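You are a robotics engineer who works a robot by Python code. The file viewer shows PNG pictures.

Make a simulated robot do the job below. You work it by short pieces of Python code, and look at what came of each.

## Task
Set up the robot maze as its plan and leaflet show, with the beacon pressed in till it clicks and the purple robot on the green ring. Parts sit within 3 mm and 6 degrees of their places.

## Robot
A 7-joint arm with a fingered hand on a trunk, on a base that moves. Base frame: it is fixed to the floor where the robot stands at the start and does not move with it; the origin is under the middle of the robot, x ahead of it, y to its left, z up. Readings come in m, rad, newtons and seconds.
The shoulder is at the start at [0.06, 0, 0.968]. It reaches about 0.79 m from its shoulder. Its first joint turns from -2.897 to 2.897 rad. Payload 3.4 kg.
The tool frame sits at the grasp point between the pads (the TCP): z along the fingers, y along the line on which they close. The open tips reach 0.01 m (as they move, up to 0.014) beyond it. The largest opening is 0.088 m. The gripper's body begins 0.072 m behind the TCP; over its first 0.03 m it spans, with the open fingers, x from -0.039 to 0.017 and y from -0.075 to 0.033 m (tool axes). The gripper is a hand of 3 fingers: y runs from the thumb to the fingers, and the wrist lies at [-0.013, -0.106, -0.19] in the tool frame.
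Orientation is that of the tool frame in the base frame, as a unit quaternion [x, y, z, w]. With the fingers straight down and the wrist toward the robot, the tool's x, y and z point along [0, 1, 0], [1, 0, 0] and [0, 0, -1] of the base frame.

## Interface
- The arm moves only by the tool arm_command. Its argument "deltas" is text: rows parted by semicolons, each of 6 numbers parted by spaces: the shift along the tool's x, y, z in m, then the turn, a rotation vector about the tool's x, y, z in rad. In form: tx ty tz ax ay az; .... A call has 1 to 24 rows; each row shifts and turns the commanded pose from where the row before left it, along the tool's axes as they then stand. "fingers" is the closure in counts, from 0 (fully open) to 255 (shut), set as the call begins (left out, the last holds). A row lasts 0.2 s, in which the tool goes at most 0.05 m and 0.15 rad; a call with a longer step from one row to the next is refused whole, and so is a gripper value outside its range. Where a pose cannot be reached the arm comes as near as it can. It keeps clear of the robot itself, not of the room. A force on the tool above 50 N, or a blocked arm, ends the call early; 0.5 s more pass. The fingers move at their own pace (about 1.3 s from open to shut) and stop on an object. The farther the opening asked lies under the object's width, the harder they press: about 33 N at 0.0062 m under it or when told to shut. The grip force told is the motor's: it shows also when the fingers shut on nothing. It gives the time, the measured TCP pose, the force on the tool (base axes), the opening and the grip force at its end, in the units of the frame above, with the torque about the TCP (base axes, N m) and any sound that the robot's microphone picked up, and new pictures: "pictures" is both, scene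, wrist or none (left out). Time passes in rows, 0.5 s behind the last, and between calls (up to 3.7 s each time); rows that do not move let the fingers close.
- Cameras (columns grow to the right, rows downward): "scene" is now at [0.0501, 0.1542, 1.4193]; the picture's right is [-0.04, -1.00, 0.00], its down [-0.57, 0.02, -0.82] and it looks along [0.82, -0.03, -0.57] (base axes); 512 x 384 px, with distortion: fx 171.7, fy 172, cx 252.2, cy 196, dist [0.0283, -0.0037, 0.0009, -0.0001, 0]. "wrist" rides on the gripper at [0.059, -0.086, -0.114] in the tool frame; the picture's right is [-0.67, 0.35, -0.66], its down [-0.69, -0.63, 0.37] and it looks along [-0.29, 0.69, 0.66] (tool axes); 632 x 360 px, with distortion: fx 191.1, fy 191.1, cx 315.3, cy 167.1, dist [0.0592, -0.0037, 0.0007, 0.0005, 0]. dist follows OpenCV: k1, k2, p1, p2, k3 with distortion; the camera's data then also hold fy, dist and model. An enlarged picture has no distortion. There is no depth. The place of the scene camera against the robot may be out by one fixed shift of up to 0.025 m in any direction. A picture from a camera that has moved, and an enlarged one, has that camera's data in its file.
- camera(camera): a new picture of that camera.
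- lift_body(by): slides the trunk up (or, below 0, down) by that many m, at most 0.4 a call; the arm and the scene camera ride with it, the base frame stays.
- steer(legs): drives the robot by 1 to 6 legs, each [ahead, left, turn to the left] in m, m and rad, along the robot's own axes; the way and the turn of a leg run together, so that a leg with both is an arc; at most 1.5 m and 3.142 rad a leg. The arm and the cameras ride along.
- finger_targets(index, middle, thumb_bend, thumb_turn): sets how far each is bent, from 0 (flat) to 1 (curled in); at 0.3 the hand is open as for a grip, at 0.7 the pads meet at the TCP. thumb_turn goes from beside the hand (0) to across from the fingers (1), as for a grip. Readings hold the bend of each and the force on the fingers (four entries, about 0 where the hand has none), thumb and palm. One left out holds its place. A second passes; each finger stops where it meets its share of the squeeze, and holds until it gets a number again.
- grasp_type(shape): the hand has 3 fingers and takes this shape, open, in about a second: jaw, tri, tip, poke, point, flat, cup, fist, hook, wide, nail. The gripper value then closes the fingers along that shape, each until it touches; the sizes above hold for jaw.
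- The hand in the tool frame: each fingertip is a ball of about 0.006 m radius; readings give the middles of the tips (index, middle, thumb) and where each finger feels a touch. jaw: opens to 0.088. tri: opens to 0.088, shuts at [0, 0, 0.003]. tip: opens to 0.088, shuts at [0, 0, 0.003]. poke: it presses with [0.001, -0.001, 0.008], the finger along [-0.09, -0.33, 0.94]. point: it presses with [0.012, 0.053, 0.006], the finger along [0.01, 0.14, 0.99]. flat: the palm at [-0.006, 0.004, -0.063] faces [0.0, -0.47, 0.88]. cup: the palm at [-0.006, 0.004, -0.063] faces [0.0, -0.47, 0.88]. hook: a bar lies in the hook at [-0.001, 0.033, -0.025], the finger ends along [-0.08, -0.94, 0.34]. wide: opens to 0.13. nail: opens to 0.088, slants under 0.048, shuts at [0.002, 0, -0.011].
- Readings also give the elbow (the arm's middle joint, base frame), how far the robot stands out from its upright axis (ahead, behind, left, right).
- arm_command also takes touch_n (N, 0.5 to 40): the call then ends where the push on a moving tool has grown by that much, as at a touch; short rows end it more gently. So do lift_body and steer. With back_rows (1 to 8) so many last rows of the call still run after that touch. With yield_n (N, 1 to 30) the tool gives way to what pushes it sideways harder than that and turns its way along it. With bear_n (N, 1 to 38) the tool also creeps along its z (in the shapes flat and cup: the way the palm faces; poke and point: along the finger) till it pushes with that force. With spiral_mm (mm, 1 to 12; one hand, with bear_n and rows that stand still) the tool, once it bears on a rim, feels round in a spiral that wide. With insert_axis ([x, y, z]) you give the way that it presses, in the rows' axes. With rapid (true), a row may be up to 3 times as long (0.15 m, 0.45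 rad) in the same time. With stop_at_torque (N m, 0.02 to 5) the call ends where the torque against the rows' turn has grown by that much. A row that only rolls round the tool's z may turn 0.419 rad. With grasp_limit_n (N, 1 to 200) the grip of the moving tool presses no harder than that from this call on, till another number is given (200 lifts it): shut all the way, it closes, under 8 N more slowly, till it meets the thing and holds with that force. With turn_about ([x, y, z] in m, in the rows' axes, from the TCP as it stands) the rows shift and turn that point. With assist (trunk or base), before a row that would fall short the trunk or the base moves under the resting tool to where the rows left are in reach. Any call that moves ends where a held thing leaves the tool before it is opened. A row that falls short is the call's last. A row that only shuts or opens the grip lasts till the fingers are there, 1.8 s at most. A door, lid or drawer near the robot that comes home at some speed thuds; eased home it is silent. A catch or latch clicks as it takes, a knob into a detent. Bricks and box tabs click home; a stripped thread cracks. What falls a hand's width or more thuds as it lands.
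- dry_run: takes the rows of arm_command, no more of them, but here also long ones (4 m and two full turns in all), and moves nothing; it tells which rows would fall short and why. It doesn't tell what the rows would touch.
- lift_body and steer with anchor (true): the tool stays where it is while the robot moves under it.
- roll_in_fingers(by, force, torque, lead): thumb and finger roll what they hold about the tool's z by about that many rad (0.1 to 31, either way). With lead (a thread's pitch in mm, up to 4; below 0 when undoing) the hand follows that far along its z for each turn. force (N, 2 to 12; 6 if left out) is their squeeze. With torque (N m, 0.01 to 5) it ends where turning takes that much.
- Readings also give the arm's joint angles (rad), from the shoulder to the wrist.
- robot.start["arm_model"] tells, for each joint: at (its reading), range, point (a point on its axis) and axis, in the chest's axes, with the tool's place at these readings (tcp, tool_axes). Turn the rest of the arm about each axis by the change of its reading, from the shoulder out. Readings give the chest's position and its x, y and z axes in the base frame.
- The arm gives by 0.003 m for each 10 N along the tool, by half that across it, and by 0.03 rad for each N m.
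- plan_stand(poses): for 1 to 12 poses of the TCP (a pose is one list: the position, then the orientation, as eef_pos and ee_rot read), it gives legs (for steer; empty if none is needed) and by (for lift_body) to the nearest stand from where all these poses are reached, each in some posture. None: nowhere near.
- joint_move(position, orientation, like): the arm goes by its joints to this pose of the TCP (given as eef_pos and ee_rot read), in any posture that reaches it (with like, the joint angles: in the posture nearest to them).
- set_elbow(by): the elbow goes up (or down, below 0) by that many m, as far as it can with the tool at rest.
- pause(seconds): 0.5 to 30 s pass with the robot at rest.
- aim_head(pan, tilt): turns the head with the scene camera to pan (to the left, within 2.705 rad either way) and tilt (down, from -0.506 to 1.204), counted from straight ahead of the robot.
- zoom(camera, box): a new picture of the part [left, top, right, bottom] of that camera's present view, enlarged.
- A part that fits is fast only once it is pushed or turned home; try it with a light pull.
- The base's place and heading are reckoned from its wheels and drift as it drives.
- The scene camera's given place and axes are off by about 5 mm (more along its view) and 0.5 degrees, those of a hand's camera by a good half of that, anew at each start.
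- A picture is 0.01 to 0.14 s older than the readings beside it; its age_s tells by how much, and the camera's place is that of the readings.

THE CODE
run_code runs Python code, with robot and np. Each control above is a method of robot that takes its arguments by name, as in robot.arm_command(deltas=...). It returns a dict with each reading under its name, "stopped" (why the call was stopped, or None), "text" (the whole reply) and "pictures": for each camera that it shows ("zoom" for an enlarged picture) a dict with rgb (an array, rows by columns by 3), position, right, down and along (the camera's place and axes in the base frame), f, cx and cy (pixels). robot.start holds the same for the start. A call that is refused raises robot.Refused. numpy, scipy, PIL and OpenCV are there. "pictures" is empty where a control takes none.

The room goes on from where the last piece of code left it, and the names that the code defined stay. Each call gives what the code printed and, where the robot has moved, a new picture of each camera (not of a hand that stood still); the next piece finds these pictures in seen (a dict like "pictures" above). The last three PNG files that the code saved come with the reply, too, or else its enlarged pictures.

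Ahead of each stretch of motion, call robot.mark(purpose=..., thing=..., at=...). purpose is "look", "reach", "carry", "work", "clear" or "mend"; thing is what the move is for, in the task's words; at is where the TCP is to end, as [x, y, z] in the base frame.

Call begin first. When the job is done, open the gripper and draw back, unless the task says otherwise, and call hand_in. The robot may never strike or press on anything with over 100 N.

Request:
begin()

```text
The code runs in /workdir/runs/start0.
t: 0.0
eef_pos: [0.3032, -0.2505, 1.0053]
ee_rot: [0.707, 0.707, 0.0, 0.0]
wrist_force: [-0.6, 0.0, 1.0]
moment: [0.02, -0.04, 0.03]
width: 0.0874
finger_force: 0.1
shape: jaw
bend: [0.3, 0.3, 0.3, 0.97]
finger forces: [0.1, 0.0, 0.0, 0.0, 0.1, 0.0]
fingertips: [[0.0054, 0.0494, 0.002], [-0.0085, 0.0503, 0.0027], [-0.0001, -0.0499, 0.0013]]
joint angles: [0.267, -0.253, -0.712, 1.976, 0.431, 1.025, -1.157]
elbow: [0.0164, -0.011, 1.2259]
trunk travel left (down, up): [-0.441, 0.149]
robot x, y, heading: [0.0016, 0.0017, -0.003]
stands out: [0.366, 0.245, 0.237, 0.312]
chest position: [0.0, -0.0005, 0.968]
chest axes: [[1.0, 0.0, 0.0008], [0.0, 1.0, -0.0002], [-0.0008, 0.0002, 1.0]]
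head pan, tilt: [-0.037, 0.613]
at 0 s; pictures: scene, wrist
```

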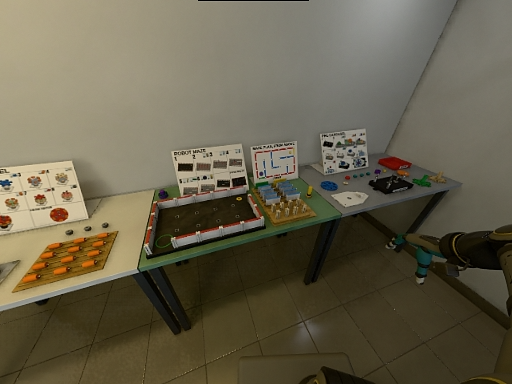

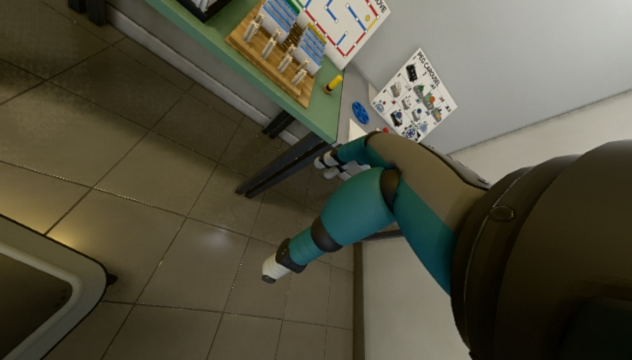

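```python
from PIL import Image
import cv2
def save(p,name):
    Image.fromarray(p['rgb'] if isinstance(p,dict) else p).save(name)
print(robot.start.keys())
print(robot.start['arm_model'])
for k,v in robot.start['pictures']['scene'].items():
    if k!='rgb': print(k,v)
z=robot.zoom(camera='scene',box=[168,138,254,202]); save(z['pictures']['zoom'],'a.png')
print(z['pictures']['zoom']['rgb'].shape, z['text'])
z=robot.zoom(camera='scene',box=[236,132,316,192]); save(z['pictures']['zoom'],'b.png')
z=robot.zoom(camera='scene',box=[135,135,335,285]); save(z['pictures']['zoom'],'c.png')
```

```text
dict_keys(['stopped', 'text', 't', 'eef_pos', 'ee_rot', 'wrist_force', 'moment', 'width', 'finger_force', 'shape', 'bend', 'finger forces', 'fingertips', 'joint angles', 'elbow', 'trunk travel left (down, up)', 'robot x, y, heading', 'stands out', 'chest position', 'chest axes', 'head pan, tilt', 'pictures', 'arm_model'])
{'at': [0.26704, -0.2529, -0.71157, 1.97641, 0.43057, 1.02503, -1.15715], 'range': [[-2.86234, 2.86234], [-1.46608, 2.05949], [-2.56563, 2.56563], [0.03491, 2.56563], [-2.86234, 2.86234], [-2.00713, 2.00713], [-3.00197, 3.00197]], 'point': [[0.0606, -0.0002, -0.1532], [0.0608, -0.0002, 0.0003], [0.042, 0.0049, 0.076], [0.0165, -0.0113, 0.2589], [0.0744, -0.0981, 0.2712], [0.1983, -0.2634, 0.2272], [0.2404, -0.2634, 0.1713]], 'axis': [[-0.0008, 0.0002, -1.0], [0.2639, 0.9645, 0.0], [-0.2405, 0.0658, 0.9684], [0.8099, 0.5636, 0.1628], [0.5865, -0.7826, -0.2085], [0.7318, 0.4017, 0.5506], [0.6012, 0.0001, -0.7991]], 'slides': [False, False, False, False, False, False, False], 'tcp': [0.3041, -0.2507, 0.0373], 'tool_axes': [[0.0001, 1.0, 0.0002], [1.0, -0.0001, -0.0008], [-0.0008, 0.0002, -1.0]]}
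position [0.0501 0.1542 1.4193]
right [-3.640e-02 -9.993e-01  2.000e-04]
down [-0.5744  0.0208 -0.8183]
along [ 0.8178 -0.0299 -0.5747]
f 171.7
cx 252.2
cy 196.0
fy 172.0
dist [ 0.0283 -0.0037  0.0009 -0.0001  0.    ]
model radial
age_s 0.037
(384, 512, 3) 5.99 times; it has an f, cx and cy of its own
at 0 s; pictures: a.png, b.png, c.png
```

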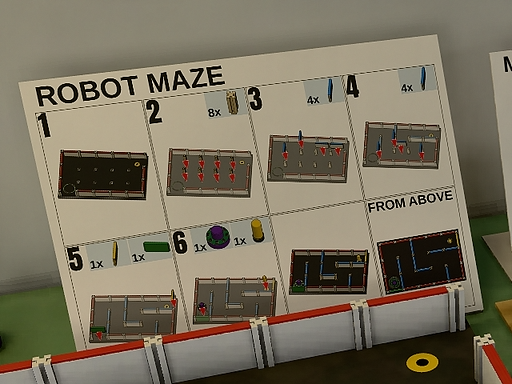

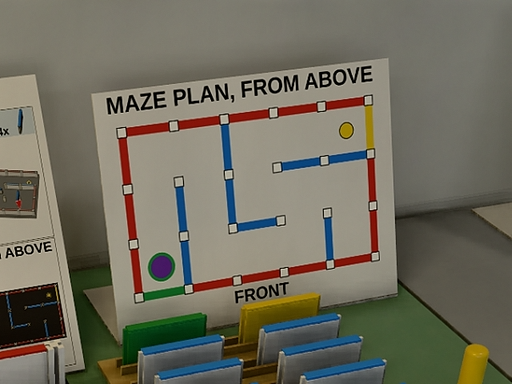

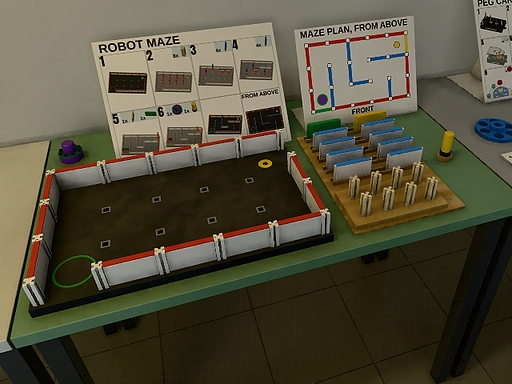

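```python
def zs(box,name=None,cam='scene',up=2):
    z=robot.zoom(camera=cam,box=[int(round(b)) for b in box])['pictures']['zoom']
    if name:
        im=Image.fromarray(z['rgb']); im=im.resize((int(im.width*up),int(im.height*up)),Image.LANCZOS); im.save(name)
    return z
z=zs([172,140,252,200],'a.png',up=3)
z=zs([246,172,326,232],'b.png',up=2.5)
z=zs([138,182,266,266],'c.png',up=2.5)
```

```text
at 0 s; pictures: a.png, b.png, c.png
```

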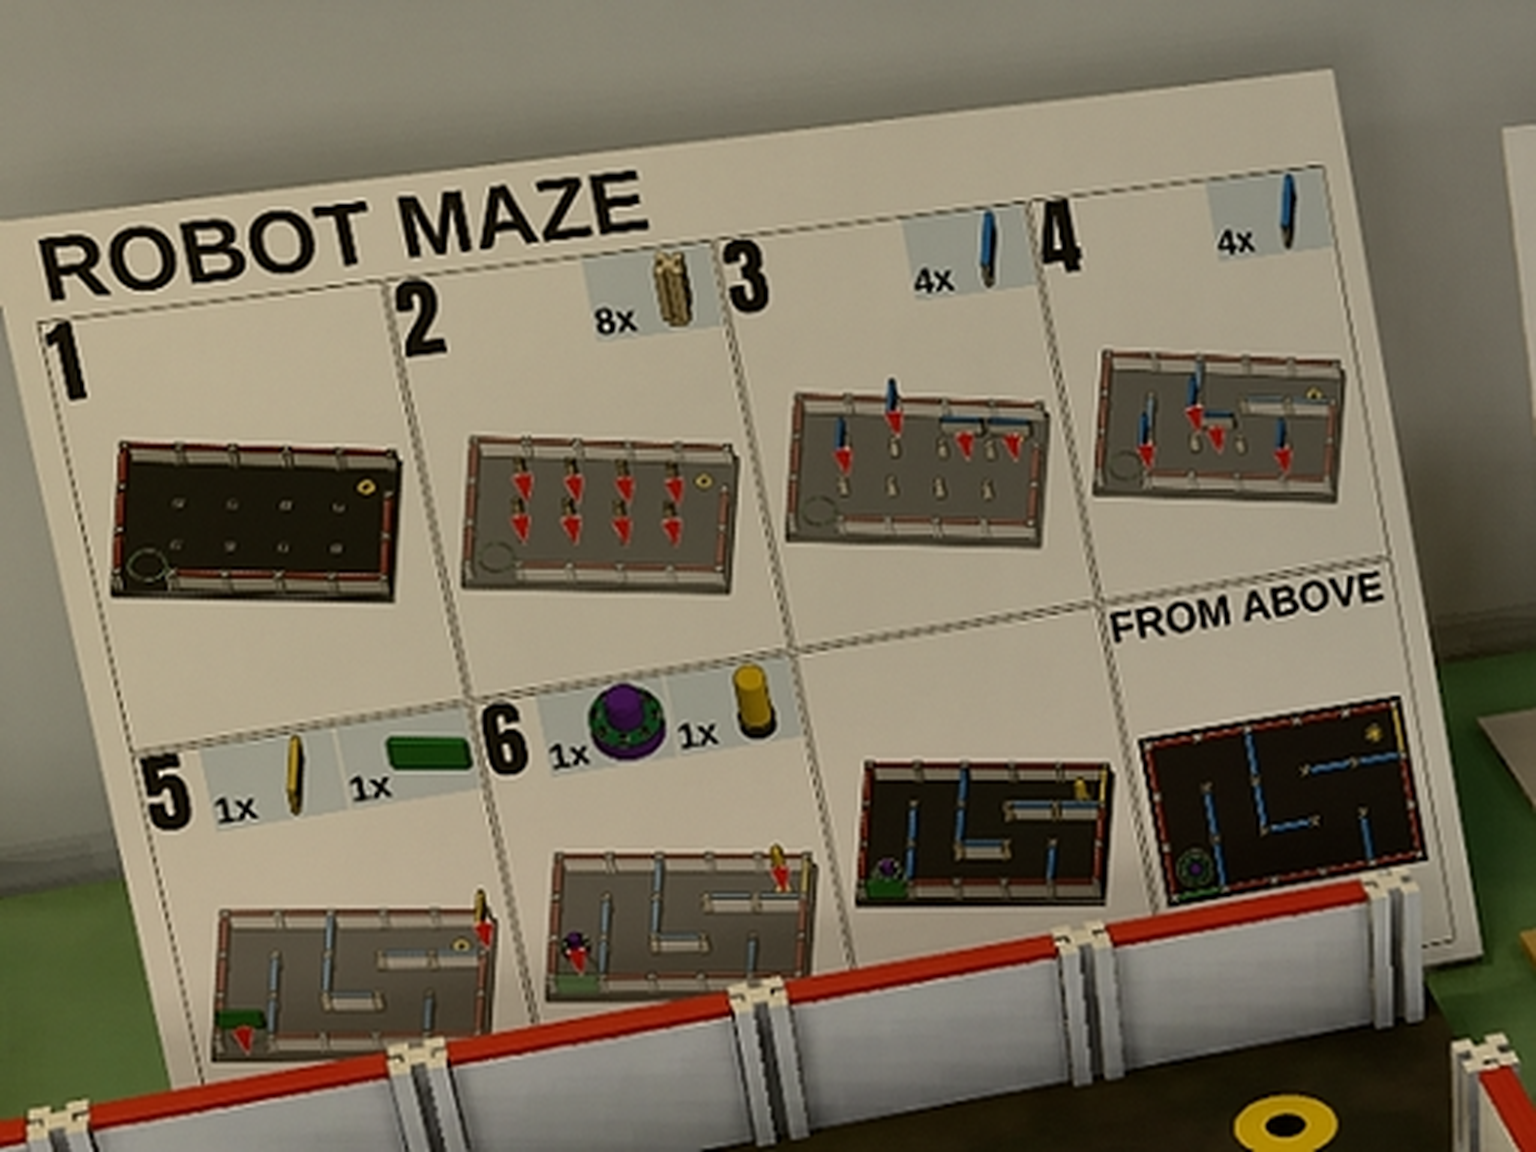

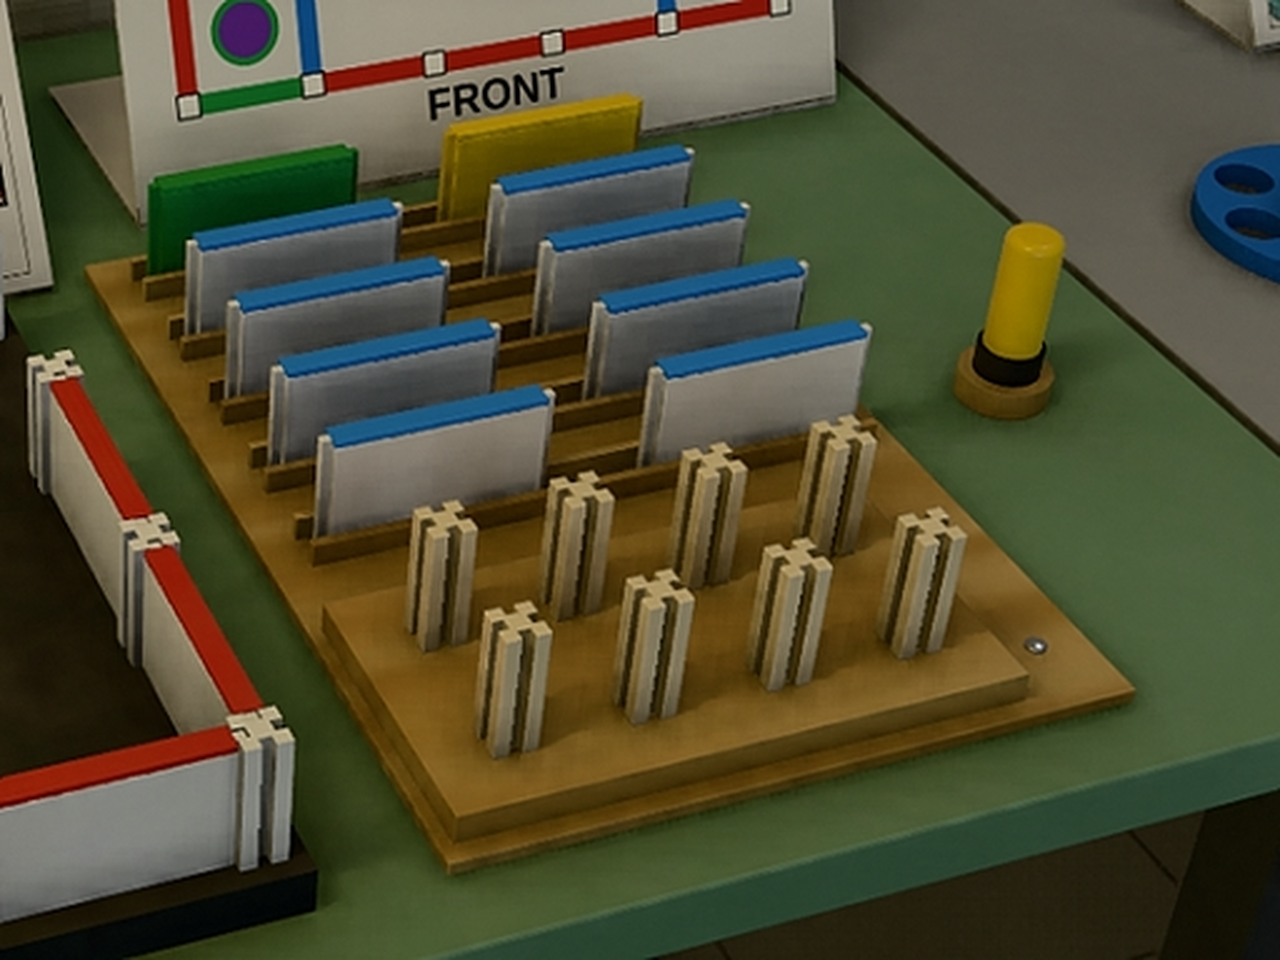

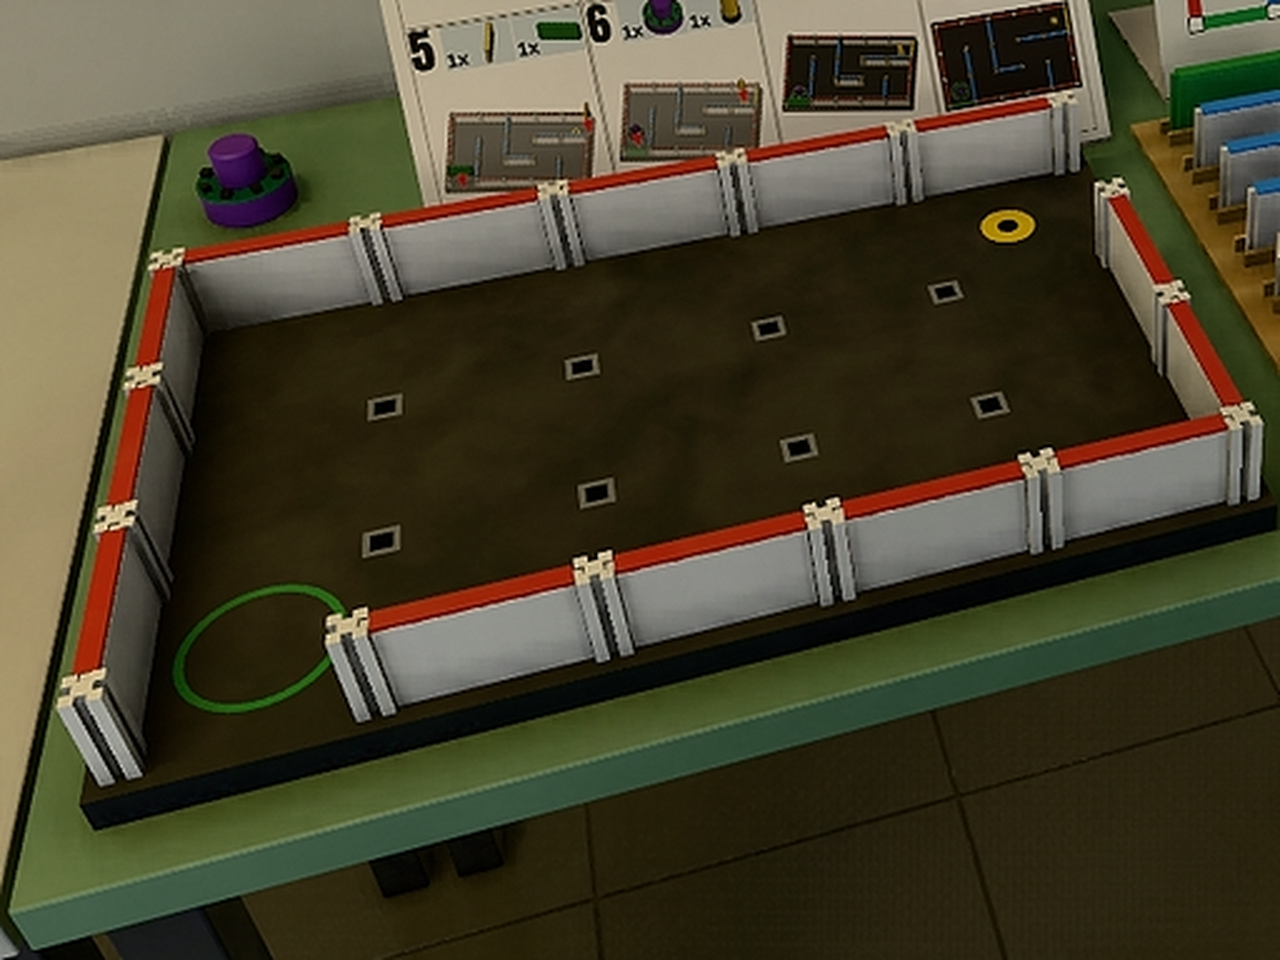

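```python
from scipy.spatial.transform import Rotation as Rot
def ray(p,u,v):
    if 'dist' in p and p.get('dist') is not None and np.any(np.abs(p['dist'])>0):
        K=np.array([[p['f'],0,p['cx']],[0,p.get('fy',p['f']),p['cy']],[0,0,1.]])
        x,y=cv2.undistortPointsIter(np.array([[[u,v]]],float),K,np.array(p['dist'],float),None,None,(3,100,1e-9))[0,0]
    else:
        x=(u-p['cx'])/p['f']; y=(v-p['cy'])/p.get('fy',p['f'])
    d=x*np.array(p['right'])+y*np.array(p['down'])+np.array(p['along'])
    return np.array(p['position'],float),d/np.linalg.norm(d)
def onz(p,u,v,z):
    o,d=ray(p,u,v); return o+d*(z-o[2])/d[2]
def proj(p,X):
    X=np.atleast_2d(X)-np.array(p['position']); 
    c=np.stack([X@p['right'],X@p['down'],X@p['along']],1)
    x=c[:,0]/c[:,2]; y=c[:,1]/c[:,2]
    if 'dist' in p and p.get('dist') is not None:
        k1,k2,p1,p2,k3=p['dist']; r2=x*x+y*y; s=1+k1*r2+k2*r2*r2+k3*r2**3
        x,y=x*s+2*p1*x*y+p2*(r2+2*x*x), y*s+p1*(r2+2*y*y)+2*p2*x*y
    return np.stack([x*p['f']+p['cx'],y*p.get('fy',p['f'])+p['cy']],1)
def tri(obs):
    A=np.zeros((3,3));b=np.zeros(3);rs=[]
    for p,u,v in obs:
        o,d=ray(p,u,v); M=np.eye(3)-np.outer(d,d); A+=M;b+=M@o; rs.append((o,M))
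    X=np.linalg.solve(A,b); return X,[np.linalg.norm(M@(X-o)) for o,M in rs]
np.set_printoptions(precision=4,suppress=True,linewidth=160)
S0_tray=zs([246,172,326,232],'b.png',up=2.5)
S0_maze=zs([138,182,266,266])
W0=zs([215,0,355,120],'a.png',cam='wrist',up=2)
for z in (S0_tray,W0):
    print({k:(v if k!='rgb' else v.shape) for k,v in z.items()})
```

```text
{'position': array([0.0501, 0.1542, 1.4193]), 'right': array([-0.0364, -0.9993,  0.0002]), 'down': array([-0.5744,  0.0208, -0.8183]), 'along': array([ 0.8178, -0.0299, -0.5747]), 'f': 1102.8, 'cx': 40.0, 'cy': 153.7, 'age_s': 0.037, 'rgb': (384, 512, 3)}
{'position': array([ 0.2159, -0.1935,  1.1199]), 'right': array([ 0.349 , -0.6697,  0.6555]), 'down': array([-0.6286, -0.6861, -0.3663]), 'along': array([ 0.695 , -0.2843, -0.6604]), 'f': 596.4, 'cx': 408.1, 'cy': 501.8, 'age_s': 0.027, 'rgb': (357, 632, 3)}
at 0 s; pictures: b.png, a.png
```

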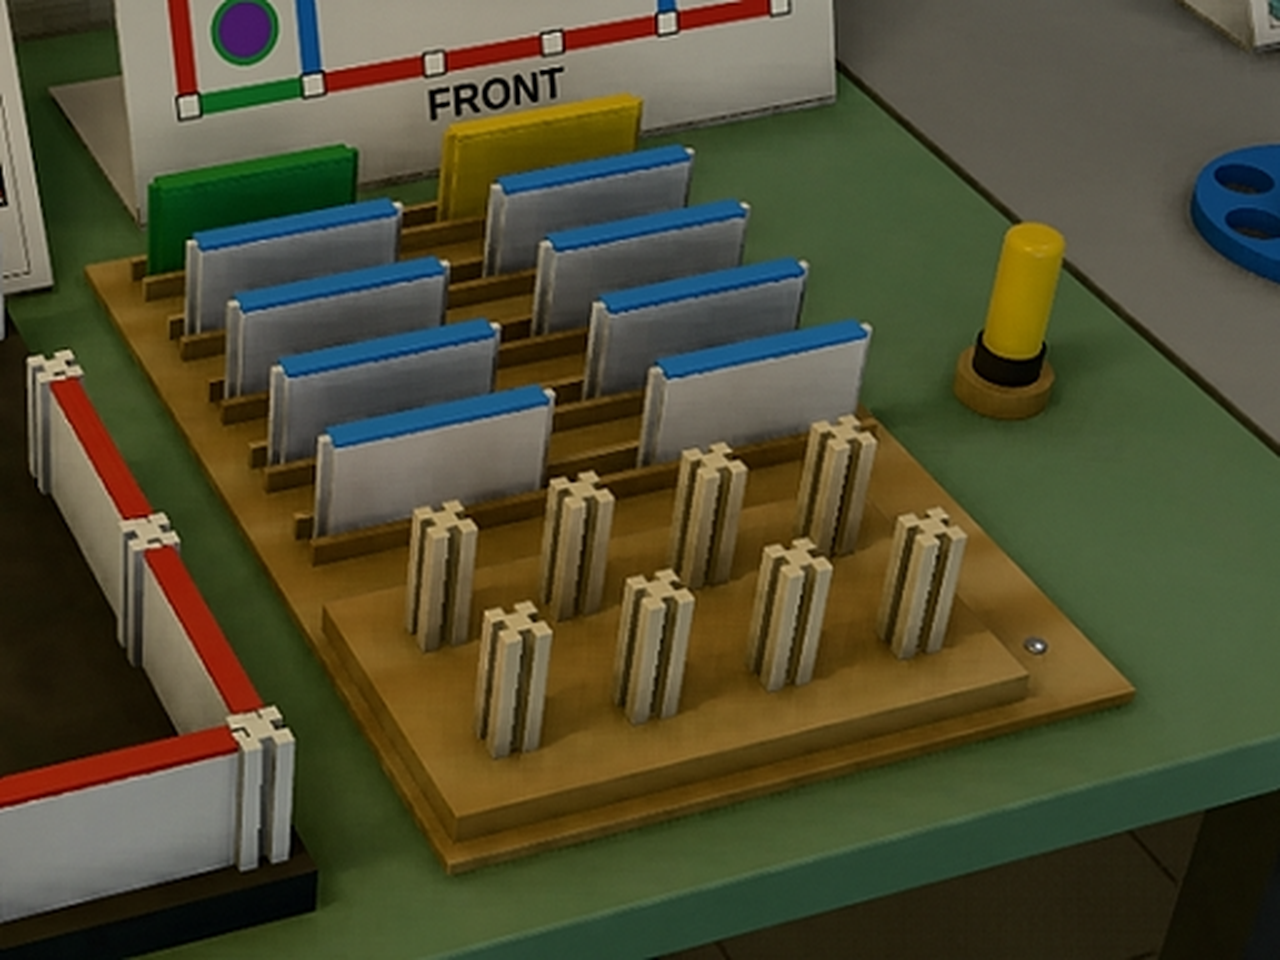

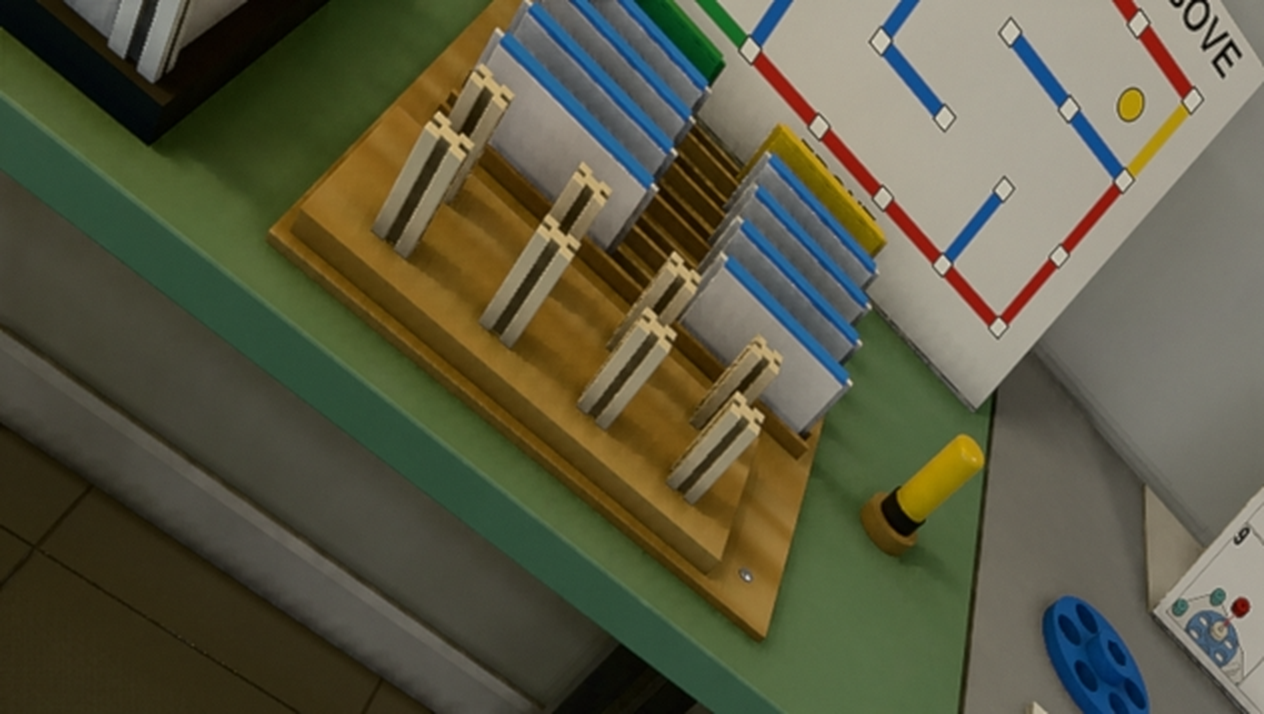

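```python
def up(p,u,v,s): return (p,(u+.5)/s-.5,(v+.5)/s-.5)
pairs={'screw':((1036,646),(745,576)),'trayFR':((1135,690),(763,637)),'trayFL':((447,866),(269,231)),
'p1':((516,619),(447,131)),'p4':((931,524),(744,412)),'p5':((444,517),(490,82)),'p8':((843,430),(761,355)),'beacon':((1035,238),(969,450)),
'boardFR':((316,872),(162,111))}
for k,(a,b) in pairs.items():
    print(k,tri([up(S0_tray,*a,2.5),up(W0,*b,2)]))
```

```text
screw (array([ 0.7702, -0.1961,  0.7813]), [np.float64(0.010562823038366734), np.float64(0.01056282303836659)])
trayFR (array([ 0.7469, -0.2234,  0.7805]), [np.float64(0.010577120382602816), np.float64(0.010577120382602879)])
trayFL (array([0.6655, 0.0242, 0.7865]), [np.float64(0.009884820814054061), np.float64(0.009884820814054075)])
p1 (array([0.7103, 0.0017, 0.8498]), [np.float64(0.01022871774202832), np.float64(0.010228717742028543)])
p4 (array([ 0.7604, -0.1447,  0.8446]), [np.float64(0.010710753368253521), np.float64(0.010710753368253485)])
p5 (array([0.7637, 0.0175, 0.8497]), [np.float64(0.010287614683223478), np.float64(0.01028761468322351)])
p8 (array([ 0.814 , -0.1285,  0.8437]), [np.float64(0.011763859081363657), np.float64(0.011763859081363851)])
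beacon (array([ 0.9376, -0.2343,  0.8452]), [np.float64(0.010439513995794677), np.float64(0.010439513995794767)])
boardFR (array([0.6524, 0.0675, 0.7981]), [np.float64(0.010188880474609476), np.float64(0.010188880474609462)])
at 0 s; pictures: none, as the robot has not moved
```

```python
S0=robot.start['pictures']['scene']
for k,(u,v) in {'tableFL':(10,912),'boardFLtop':(82,803),'h11':(381,541),'h41':(989,405),'h12':(384,407),'h42':(945,292),'ring':(262,648),'beaconhole':(1007,226)}.items():
    print(k,onz(*up(S0_maze,u,v,2.5),0.78 if 'table' in k else 0.798))
print('robot',onz(*up(S0_maze,236,146,2.5),0.825))
z=zs([360,215,512,329],'a.png',up=2)
z=zs([100,230,380,384],'b.png',up=2)
print(robot.start['stands out'])
```

```text
tableFL [0.4755 0.5964 0.78  ]
boardFLtop [0.5132 0.5788 0.798 ]
h11 [0.659 0.502 0.798]
h41 [0.7471 0.2098 0.798 ]
h12 [0.7571 0.5316 0.798 ]
h42 [0.8457 0.2387 0.798 ]
ring [0.5939 0.5349 0.798 ]
beaconhole [0.9096 0.2046 0.798 ]
robot [0.9747 0.6849 0.825 ]
[0.366, 0.245, 0.237, 0.312]
at 0 s; pictures: a.png, b.png
```

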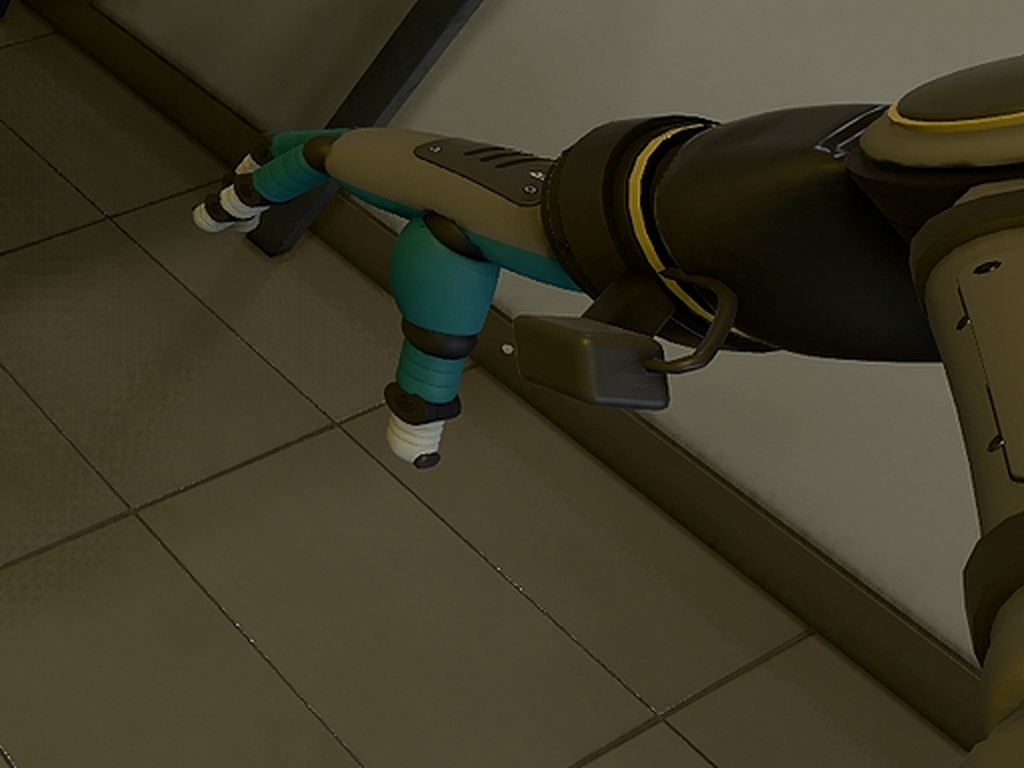

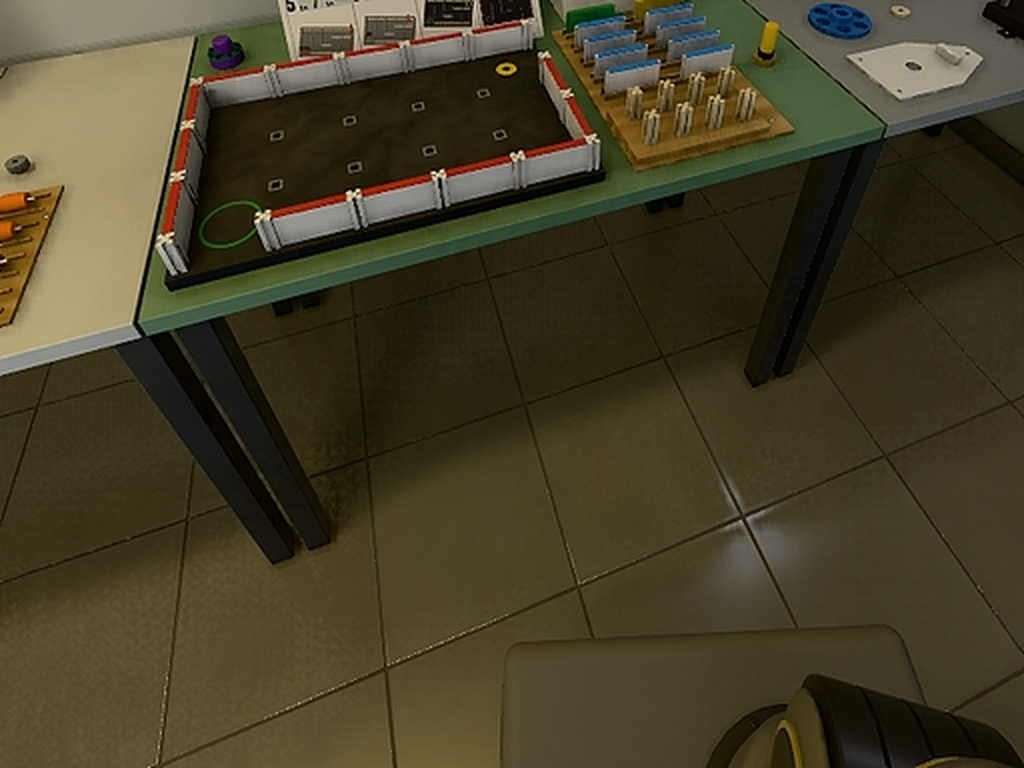

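```python
from scipy.optimize import least_squares
AM=robot.start['arm_model']
q0=np.array(AM['at']);PT=np.array(AM['point']);AX=np.array(AM['axis']);AX/=np.linalg.norm(AX,axis=1)[:,None]
RNG=np.array(AM['range']);TCP0=np.array(AM['tcp']);RT0=Rot.from_matrix(np.array(AM['tool_axes']).T).as_matrix()
def rv(a,t):
    K=np.array([[0,-a[2],a[1]],[a[2],0,-a[0]],[-a[1],a[0],0]]);return np.eye(3)+np.sin(t)*K+(1-np.cos(t))*K@K
def fk(q,full=False):
    R=np.eye(3);t=np.zeros(3);pts=[];axs=[]
    for i in range(7):
        pts.append(R@PT[i]+t);axs.append(R@AX[i])
        Ri=rv(AX[i],q[i]-q0[i]); t=R@(PT[i]-Ri@PT[i])+t; R=R@Ri
    if full: return R@TCP0+t,R@RT0,np.array(pts),np.array(axs)
    return R@TCP0+t,R@RT0
def ik(p,R,qs,iters=200,center=0.0):
    q=np.array(qs,float)
    mid=RNG.mean(1);half=(RNG[:,1]-RNG[:,0])/2
    for it in range(iters):
        pp,RR,pts,axs=fk(q,True)
        e=np.r_[p-pp,0.3*Rot.from_matrix(R@RR.T).as_rotvec()]
        J=np.vstack([np.cross(axs,pp-pts).T,0.3*axs.T])
        Ji=J.T@np.linalg.inv(J@J.T+1e-4*np.eye(6))
        dq=Ji@e
        if center and it<iters-20: dq+=(np.eye(7)-Ji@J)@(-center*((q-mid)/half)**5)
        n=np.abs(dq).max()
        if n>0.2:dq*=0.2/n
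        q=np.clip(q+dq,RNG[:,0],RNG[:,1])
        if not center and np.linalg.norm(e)<1e-5:break
    return q,np.linalg.norm(e)
def Rdown(yaw):
    # tool y along heading yaw, z down
    y=np.array([np.cos(yaw),np.sin(yaw),0]);z=np.array([0,0,-1.]);return np.stack([np.cross(y,z),y,z],1)
print(np.linalg.norm(PT[3]-PT[1]),np.linalg.norm(PT[5]-PT[3]),np.linalg.norm(PT[6]-PT[5]), RT0.T@(PT[5]-TCP0),RT0.T@(PT[6]-TCP0),RT0.T@AX[6])
T=[('p1',.594,.005,0),('p4',.748,.005,0),('h11',.1,.1,0),('h12',.1,.2,0),('h41',.4,.1,0),('h42',.4,.2,0),
('wF',.61,.14,0),('gY',.74,.31,0),('gG',.61,.31,0),('w1_.5',.1,.05,90),('w1_1.5',.1,.15,90),('w2_2.5',.2,.25,90),('w4_.5',.4,.05,90),('w4_.5',.4,.05,-90),('Y',.5,.25,90),('Y',.5,.25,-90),('G',.05,0,0),('beacon',.885,.154,-40),('bh',.45,.25,0),('rob',.016,.455,30)]
for us,vs,hz in [(.42,-.29,1.10),(.42,-.29,.968),(.42,-.25,1.05)]:
    print('stand',us,vs,hz)
    for n,u,v,yw in T:
        p=np.array([v-vs,-(u-us),0.84-hz]); 
        az=np.arctan2(p[1],p[0]-.06)
        q,e=ik(p,Rdown(np.radians(yw)),[-az,0.5,0,1.5,0,0.6,-0.5],120,0.2)
        print('  ',n,yw,q.round(2),round(e,4), 'margin',np.minimum(q-RNG[:,0],RNG[:,1]-q).min().round(2))
```

```text
0.2626017136273105 0.3124268554397973 0.06998014003987131 [-0.0127 -0.106  -0.1898] [-0.0127 -0.0638 -0.134 ] [0.     0.6018 0.7986]
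stand 0.42 -0.29 1.1
   p1 0 [ 2.04  0.75  1.    2.55  0.03 -0.1  -1.29] 0.0 margin 0.02
   p4 0 [ 1.87  0.83  0.73  1.99  0.35  0.34 -1.69] 0.0 margin 0.57
   h11 0 [-1.63  0.91 -0.8   1.92  0.06  0.2   1.1 ] 0.0 margin 0.65
   h12 0 [-1.26  1.   -0.67  1.58  0.1   0.27  0.88] 0.0 margin 0.98
   h41 0 [ 0.07  0.39  0.1   2.56  0.1  -0.46 -0.09] 0.0 margin 0.01
   h42 0 [ 0.04  0.57  0.07  2.17  0.16 -0.24 -0.17] 0.0 margin 0.4
   wF 0 [ 1.36  0.77  0.75  2.13  0.21 -0.05 -1.1 ] 0.0 margin 0.44
   gY 0 [ 0.78  1.27  0.29  0.83  0.27  0.59 -0.95] 0.0 margin 0.79
   gG 0 [ 0.66  0.98  0.32  1.39  0.25  0.23 -0.78] 0.0 margin 1.08
   w1_.5 90 [ 0.06  0.85  0.77  2.    0.19  0.16 -1.33] 0.0 margin 0.57
   w1_1.5 90 [-0.02  0.99  0.65  1.58  0.17  0.44 -1.38] 0.0 margin 0.99
   w2_2.5 90 [ 0.14  1.16  0.62  1.21  0.11  0.78 -1.53] 0.0 margin 0.9
   w4_.5 90 [ 1.26  0.91  1.    2.25 -0.25  0.59 -1.72] 0.0 margin 0.32
   w4_.5 -90 [-1.49  0.98 -1.07  2.28  0.42  0.69  1.71] 0.0 margin 0.28
   Y 90 [ 0.75  1.29  0.77  1.04 -0.14  1.21 -1.88] 0.0 margin 0.77
   Y -90 [-0.65  1.17 -0.89  1.46  0.22  0.84  1.57] 0.0 margin 0.89
   G 0 [-1.92  0.9  -0.79  1.93 -0.13  0.37  1.52] 0.0 margin 0.64
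   beacon -40 [ 1.03  1.04  0.14  1.23  0.23  0.26 -0.51] 0.0 margin 1.02
   bh 0 [ 0.3   0.69  0.21  1.94  0.2  -0.12 -0.38] 0.0 margin 0.63
   rob 30 [-0.56  1.53 -0.14  0.3   0.16  0.58 -0.02] 0.1081 margin 0.27
stand 0.42 -0.29 0.968
   p1 0 [ 0.97 -0.18  0.    2.56  1.02  0.62 -1.78] 0.0 margin 0.01
   p4 0 [ 1.47  0.3   0.29  2.    0.79  0.77 -1.76] 0.0 margin 0.57
   h11 0 [-1.5   0.41 -0.64  1.92 -0.54  0.55  1.37] 0.0 margin 0.64
   h12 0 [-1.22  0.64 -0.61  1.59 -0.19  0.53  0.94] 0.0 margin 0.98
   h41 0 [-0.03 -0.19  0.    2.57 -0.17  0.12  0.2 ] 0.0027 margin 0.0
   h42 0 [-0.17  0.16 -0.16  2.17  0.05  0.16 -0.02] 0.0 margin 0.39
   wF 0 [ 1.08  0.21  0.45  2.14  0.81  0.41 -1.35] 0.0 margin 0.43
   gY 0 [ 0.76  1.01  0.24  0.84  0.26  0.8  -0.82] 0.0 margin 0.81
   gG 0 [ 0.58  0.69  0.2   1.4   0.3   0.5  -0.68] 0.0 margin 1.17
   w1_.5 90 [-0.1   0.34  0.6   2.01  0.65  0.55 -1.46] 0.0 margin 0.56
   w1_1.5 90 [-0.09  0.63  0.55  1.59  0.39  0.71 -1.34] 0.0 margin 0.98
   w2_2.5 90 [ 0.12  0.86  0.58  1.21  0.23  0.99 -1.43] 0.0 margin 1.01
   w4_.5 90 [ 0.91  0.12  0.64  2.25  0.63  1.08 -2.23] 0.0 margin 0.31
   w4_.5 -90 [-1.31  0.1  -0.88  2.29 -0.56  1.14  2.32] 0.0 margin 0.27
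   Y 90 [ 0.77  1.03  0.81  1.05 -0.04  1.4  -1.77] 0.0 margin 0.6
   Y -90 [-0.68  0.85 -0.93  1.47  0.    1.05  1.54] 0.0 margin 0.96
   G 0 [-1.62  0.36 -0.44  1.93 -0.68  0.77  1.71] 0.0 margin 0.63
   beacon -40 [ 0.98  0.77  0.05  1.24  0.24  0.51 -0.43] 0.0 margin 1.21
   bh 0 [ 0.15  0.33  0.04  1.94  0.24  0.23 -0.33] 0.0 margin 0.62
   rob 30 [-0.54  1.33 -0.1   0.3   0.1   0.77 -0.02] 0.1035 margin 0.27
stand 0.42 -0.25 1.05
   p1 0 [ 1.39  0.09  0.26  2.57  1.44  0.56 -2.46] 0.0609 margin 0.0
   p4 0 [ 1.81  0.54  0.54  2.07  0.72  0.57 -1.96] 0.0 margin 0.49
   h11 0 [-1.79  0.69 -0.86  2.05 -0.26  0.32  1.38] 0.0 margin 0.52
   h12 0 [-1.41  0.8  -0.73  1.76 -0.06  0.32  1.01] 0.0 margin 0.81
   h41 0 [-0.16 -0.05 -0.12  2.57  0.12 -0.24 -0.09] 0.1327 margin 0.0
   h42 0 [ 0.01  0.3   0.04  2.36  0.14 -0.17 -0.13] 0.0 margin 0.2
   wF 0 [ 1.64  0.56  0.95  2.29  0.51  0.06 -1.37] 0.0 margin 0.28
   gY 0 [ 0.91  1.    0.35  1.16  0.29  0.54 -1.  ] 0.0 margin 1.05
   gG 0 [ 0.76  0.75  0.37  1.63  0.32  0.24 -0.85] 0.0 margin 0.93
   w1_.5 90 [ 0.1   0.61  0.87  2.17  0.42  0.18 -1.38] 0.0 margin 0.4
   w1_1.5 90 [ 0.01  0.76  0.68  1.79  0.3   0.43 -1.38] 0.0 margin 0.78
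   w2_2.5 90 [ 0.23  0.92  0.68  1.49  0.16  0.72 -1.5 ] 0.0 margin 1.07
   w4_.5 90 [ 1.48  0.63  1.19  2.43  0.05  0.67 -1.92] 0.0 margin 0.13
   w4_.5 -90 [-1.76  0.75 -1.28  2.46  0.2   0.77  1.85] 0.0 margin 0.11
   Y 90 [ 0.94  1.09  0.88  1.35 -0.16  1.16 -1.82] 0.0 margin 0.85
   Y -90 [-0.8   0.97 -0.97  1.71  0.15  0.81  1.54] 0.0 margin 0.85
   G 0 [-1.93  0.62 -0.67  2.   -0.52  0.56  1.82] 0.0 margin 0.56
   beacon -40 [ 1.14  0.85  0.18  1.41  0.29  0.29 -0.62] 0.0 margin 1.15
   bh 0 [ 0.4   0.45  0.29  2.14  0.25 -0.07 -0.43] 0.0 margin 0.42
   rob 30 [-0.58  1.45 -0.14  0.3   0.13  0.68  0.02] 0.0723 margin 0.27
at 0 s; pictures: none, as the robot has not moved
```

```python
S0_hand=zs([360,215,512,329])
def tool2base(r,p): return np.array(r['eef_pos'])+Rot.from_quat(r['ee_rot']).apply(p)
tips=np.array(robot.start['fingertips'])
def shifted(p,s):
    q=dict(p);q['position']=np.array(p['position'])+s;return q
def res(s):
    r=[]
    for k,(a,b) in pairs.items():
        o1,d1=ray(*up(shifted(S0_tray,s),*a,2.5));o2,d2=ray(*up(W0,*b,2));n=np.cross(d1,d2);n/=np.linalg.norm(n);r.append((o1-o2)@n/3)
    for t,(u,v) in ((tips[2],(418,452)),(tips[0],(208,218))):
        o,d=ray(*up(shifted(S0_hand,s),u,v,2));X=tool2base(robot.start,t)-o;r+=list(X-d*(X@d))
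    return np.r_[r,s*0.05]
s=least_squares(res,np.zeros(3));print(s.x,s.fun)
SH=s.x
for k,(a,b) in pairs.items():
    print(k,tri([up(shifted(S0_tray,SH),*a,2.5),up(W0,*b,2)])[0])
```

```text
[ 0.0048 -0.0214 -0.0344] [ 0.0016  0.0016  0.0012  0.0013  0.0017  0.0014  0.0023  0.0017  0.0014  0.0002 -0.0015  0.0015  0.0022 -0.0003  0.002   0.0002 -0.0011 -0.0017]
screw [ 0.7228 -0.1931  0.8022]
trayFR [ 0.7013 -0.2182  0.8015]
trayFL [0.6293 0.0108 0.8045]
p1 [ 0.669  -0.0105  0.8644]
p4 [ 0.713  -0.1457  0.861 ]
p5 [0.7179 0.004  0.8646]
p8 [ 0.7621 -0.1307  0.8603]
beacon [ 0.8713 -0.2272  0.8639]
boardFR [0.617  0.051  0.8153]
at 0 s; pictures: 013_zoom.png
```

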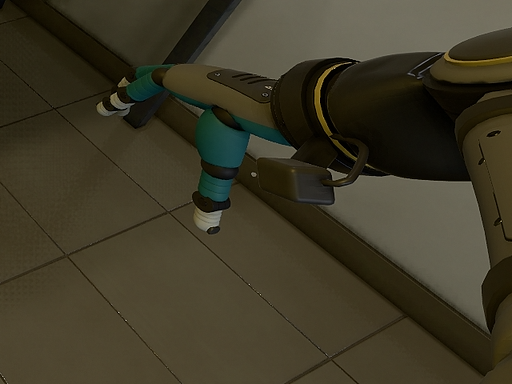

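```python
SH=np.array([-0.001,-0.010,-0.023])
zb=tri([up(shifted(S0_tray,SH),316,872,2.5),up(W0,162,111,2)])[0][2];print(zb)
H={k:onz(*up(shifted(S0_maze,SH),u,v,2.5),zb) for k,(u,v) in {'h11':(381,541),'h41':(989,405),'h12':(384,407),'h42':(945,292)}.items()}
U=(H['h41']+H['h42']-H['h11']-H['h12'])/6;pitch=np.linalg.norm(U);U/=pitch;V=np.cross([0,0,1],U);O=H['h11']-pitch*(U+V)
print(pitch,U,V,O)
def uv(X): return np.array([(X-O)@U,(X-O)@V,X[2]])
for k,(a,b) in pairs.items():
    print(k,uv(tri([up(shifted(S0_tray,SH),*a,2.5),up(W0,*b,2)])[0]))
for k,(u,v) in {'gG':(255,165),'gY':(542,115),'wFL':(440,418),'wFR':(760,350)}.items(): print(k,uv(onz(*up(shifted(S0_tray,SH),u,v,2.5),zb+0.036)))
print('robot',uv(onz(*up(shifted(S0_maze,SH),236,146,2.5),zb+0.03)))
```

```text
0.8050691295268992
0.09694062935503724 [ 0.2889 -0.9573  0.    ] [ 0.9573  0.2889 -0.    ] [0.5077 0.54   0.8051]
screw [0.7696 0.0115 0.7916]
trayFR [ 0.788  -0.0173  0.7909]
trayFL [ 0.5394 -0.0202  0.7939]
p1 [0.5724 0.0131 0.8558]
p4 [0.7196 0.0162 0.8523]
p5 [0.5727 0.066  0.856 ]
p8 [0.7196 0.0696 0.8516]
beacon [0.8481 0.1493 0.8552]
boardFR [ 0.4958 -0.0202  0.8051]
gG [0.609  0.3181 0.8411]
gY [0.7343 0.3176 0.8411]
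wFL [0.6065 0.1381 0.8411]
wFR [0.732  0.1391 0.8411]
robot [0.0189 0.4273 0.8351]
at 0 s; pictures: none, as the robot has not moved
```

```python
goal=O+0.44*U-0.29*V; th=np.arctan2(V[1],V[0])
x0,y0,h0=robot.start['robot x, y, heading']
d=rv([0,0,1],-h0)[:2,:2]@(goal[:2]-[x0,y0]); dth=th-h0
Vm=np.array([[np.sin(dth),-(1-np.cos(dth))],[1-np.cos(dth),np.sin(dth)]])/dth
al=np.linalg.solve(Vm,d);print(goal,th,al)
robot.mark(purpose='reach',thing='maze posts',at=list(O*[1,1,0]+0.69*U+0.01*V+[0,0,1.005]))
r=robot.steer(legs=[[float(al[0]),float(al[1]),float(dth)]]);print(r['text'])
```

```text
[0.3572 0.035  0.8051] 0.29311323267685907 [ 0.358  -0.0186]
t: 2.3
eef_pos: [0.7147, -0.1177, 1.0054]
ee_rot: [0.599, 0.801, 0.001, 0.001]
wrist_force: [-0.7, -0.4, -0.2]
moment: [0.0, 0.01, -0.02]
width: 0.0875
finger_force: 0.1
shape: jaw
bend: [0.3, 0.3, 0.3, 0.97]
finger forces: [0.1, 0.1, 0.0, 0.0, 0.0, 0.1]
fingertips: [[0.0054, 0.0494, 0.002], [-0.0085, 0.0503, 0.0027], [-0.0001, -0.0499, 0.0013]]
joint angles: [0.267, -0.253, -0.712, 1.977, 0.431, 1.025, -1.157]
elbow: [0.3707, 0.0294, 1.2282]
trunk travel left (down, up): [-0.441, 0.149]
robot x, y, heading: [0.3532, 0.0357, 0.287]
stands out: [0.366, 0.256, 0.257, 0.312]
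chest position: [0.3531, 0.0378, 0.967]
chest axes: [[0.9586, 0.2848, 0.0012], [-0.2848, 0.9586, -0.0002], [-0.0012, -0.0001, 1.0]]
head pan, tilt: [-0.037, 0.613]
at 2 s; pictures: scene, wrist
```

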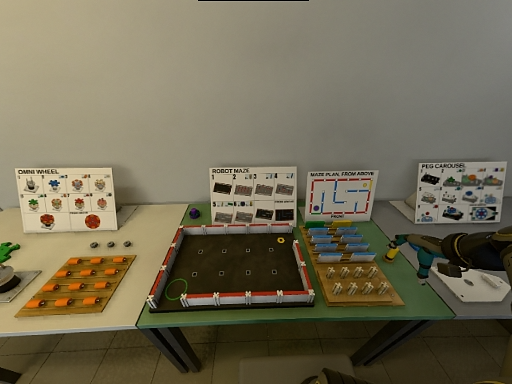

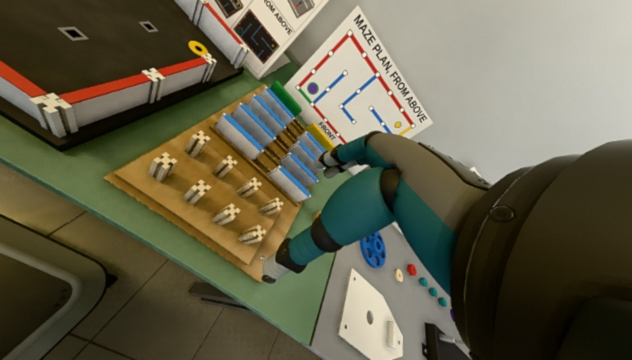

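```python
R1=r
z=zs([208,164,300,233],'a.png',up=3)
z=zs([300,166,384,229],'b.png',up=2)
S1_maze=zs([140,195,320,330],'c.png',up=3)
```

```text
at 2 s; pictures: a.png, b.png, c.png
```

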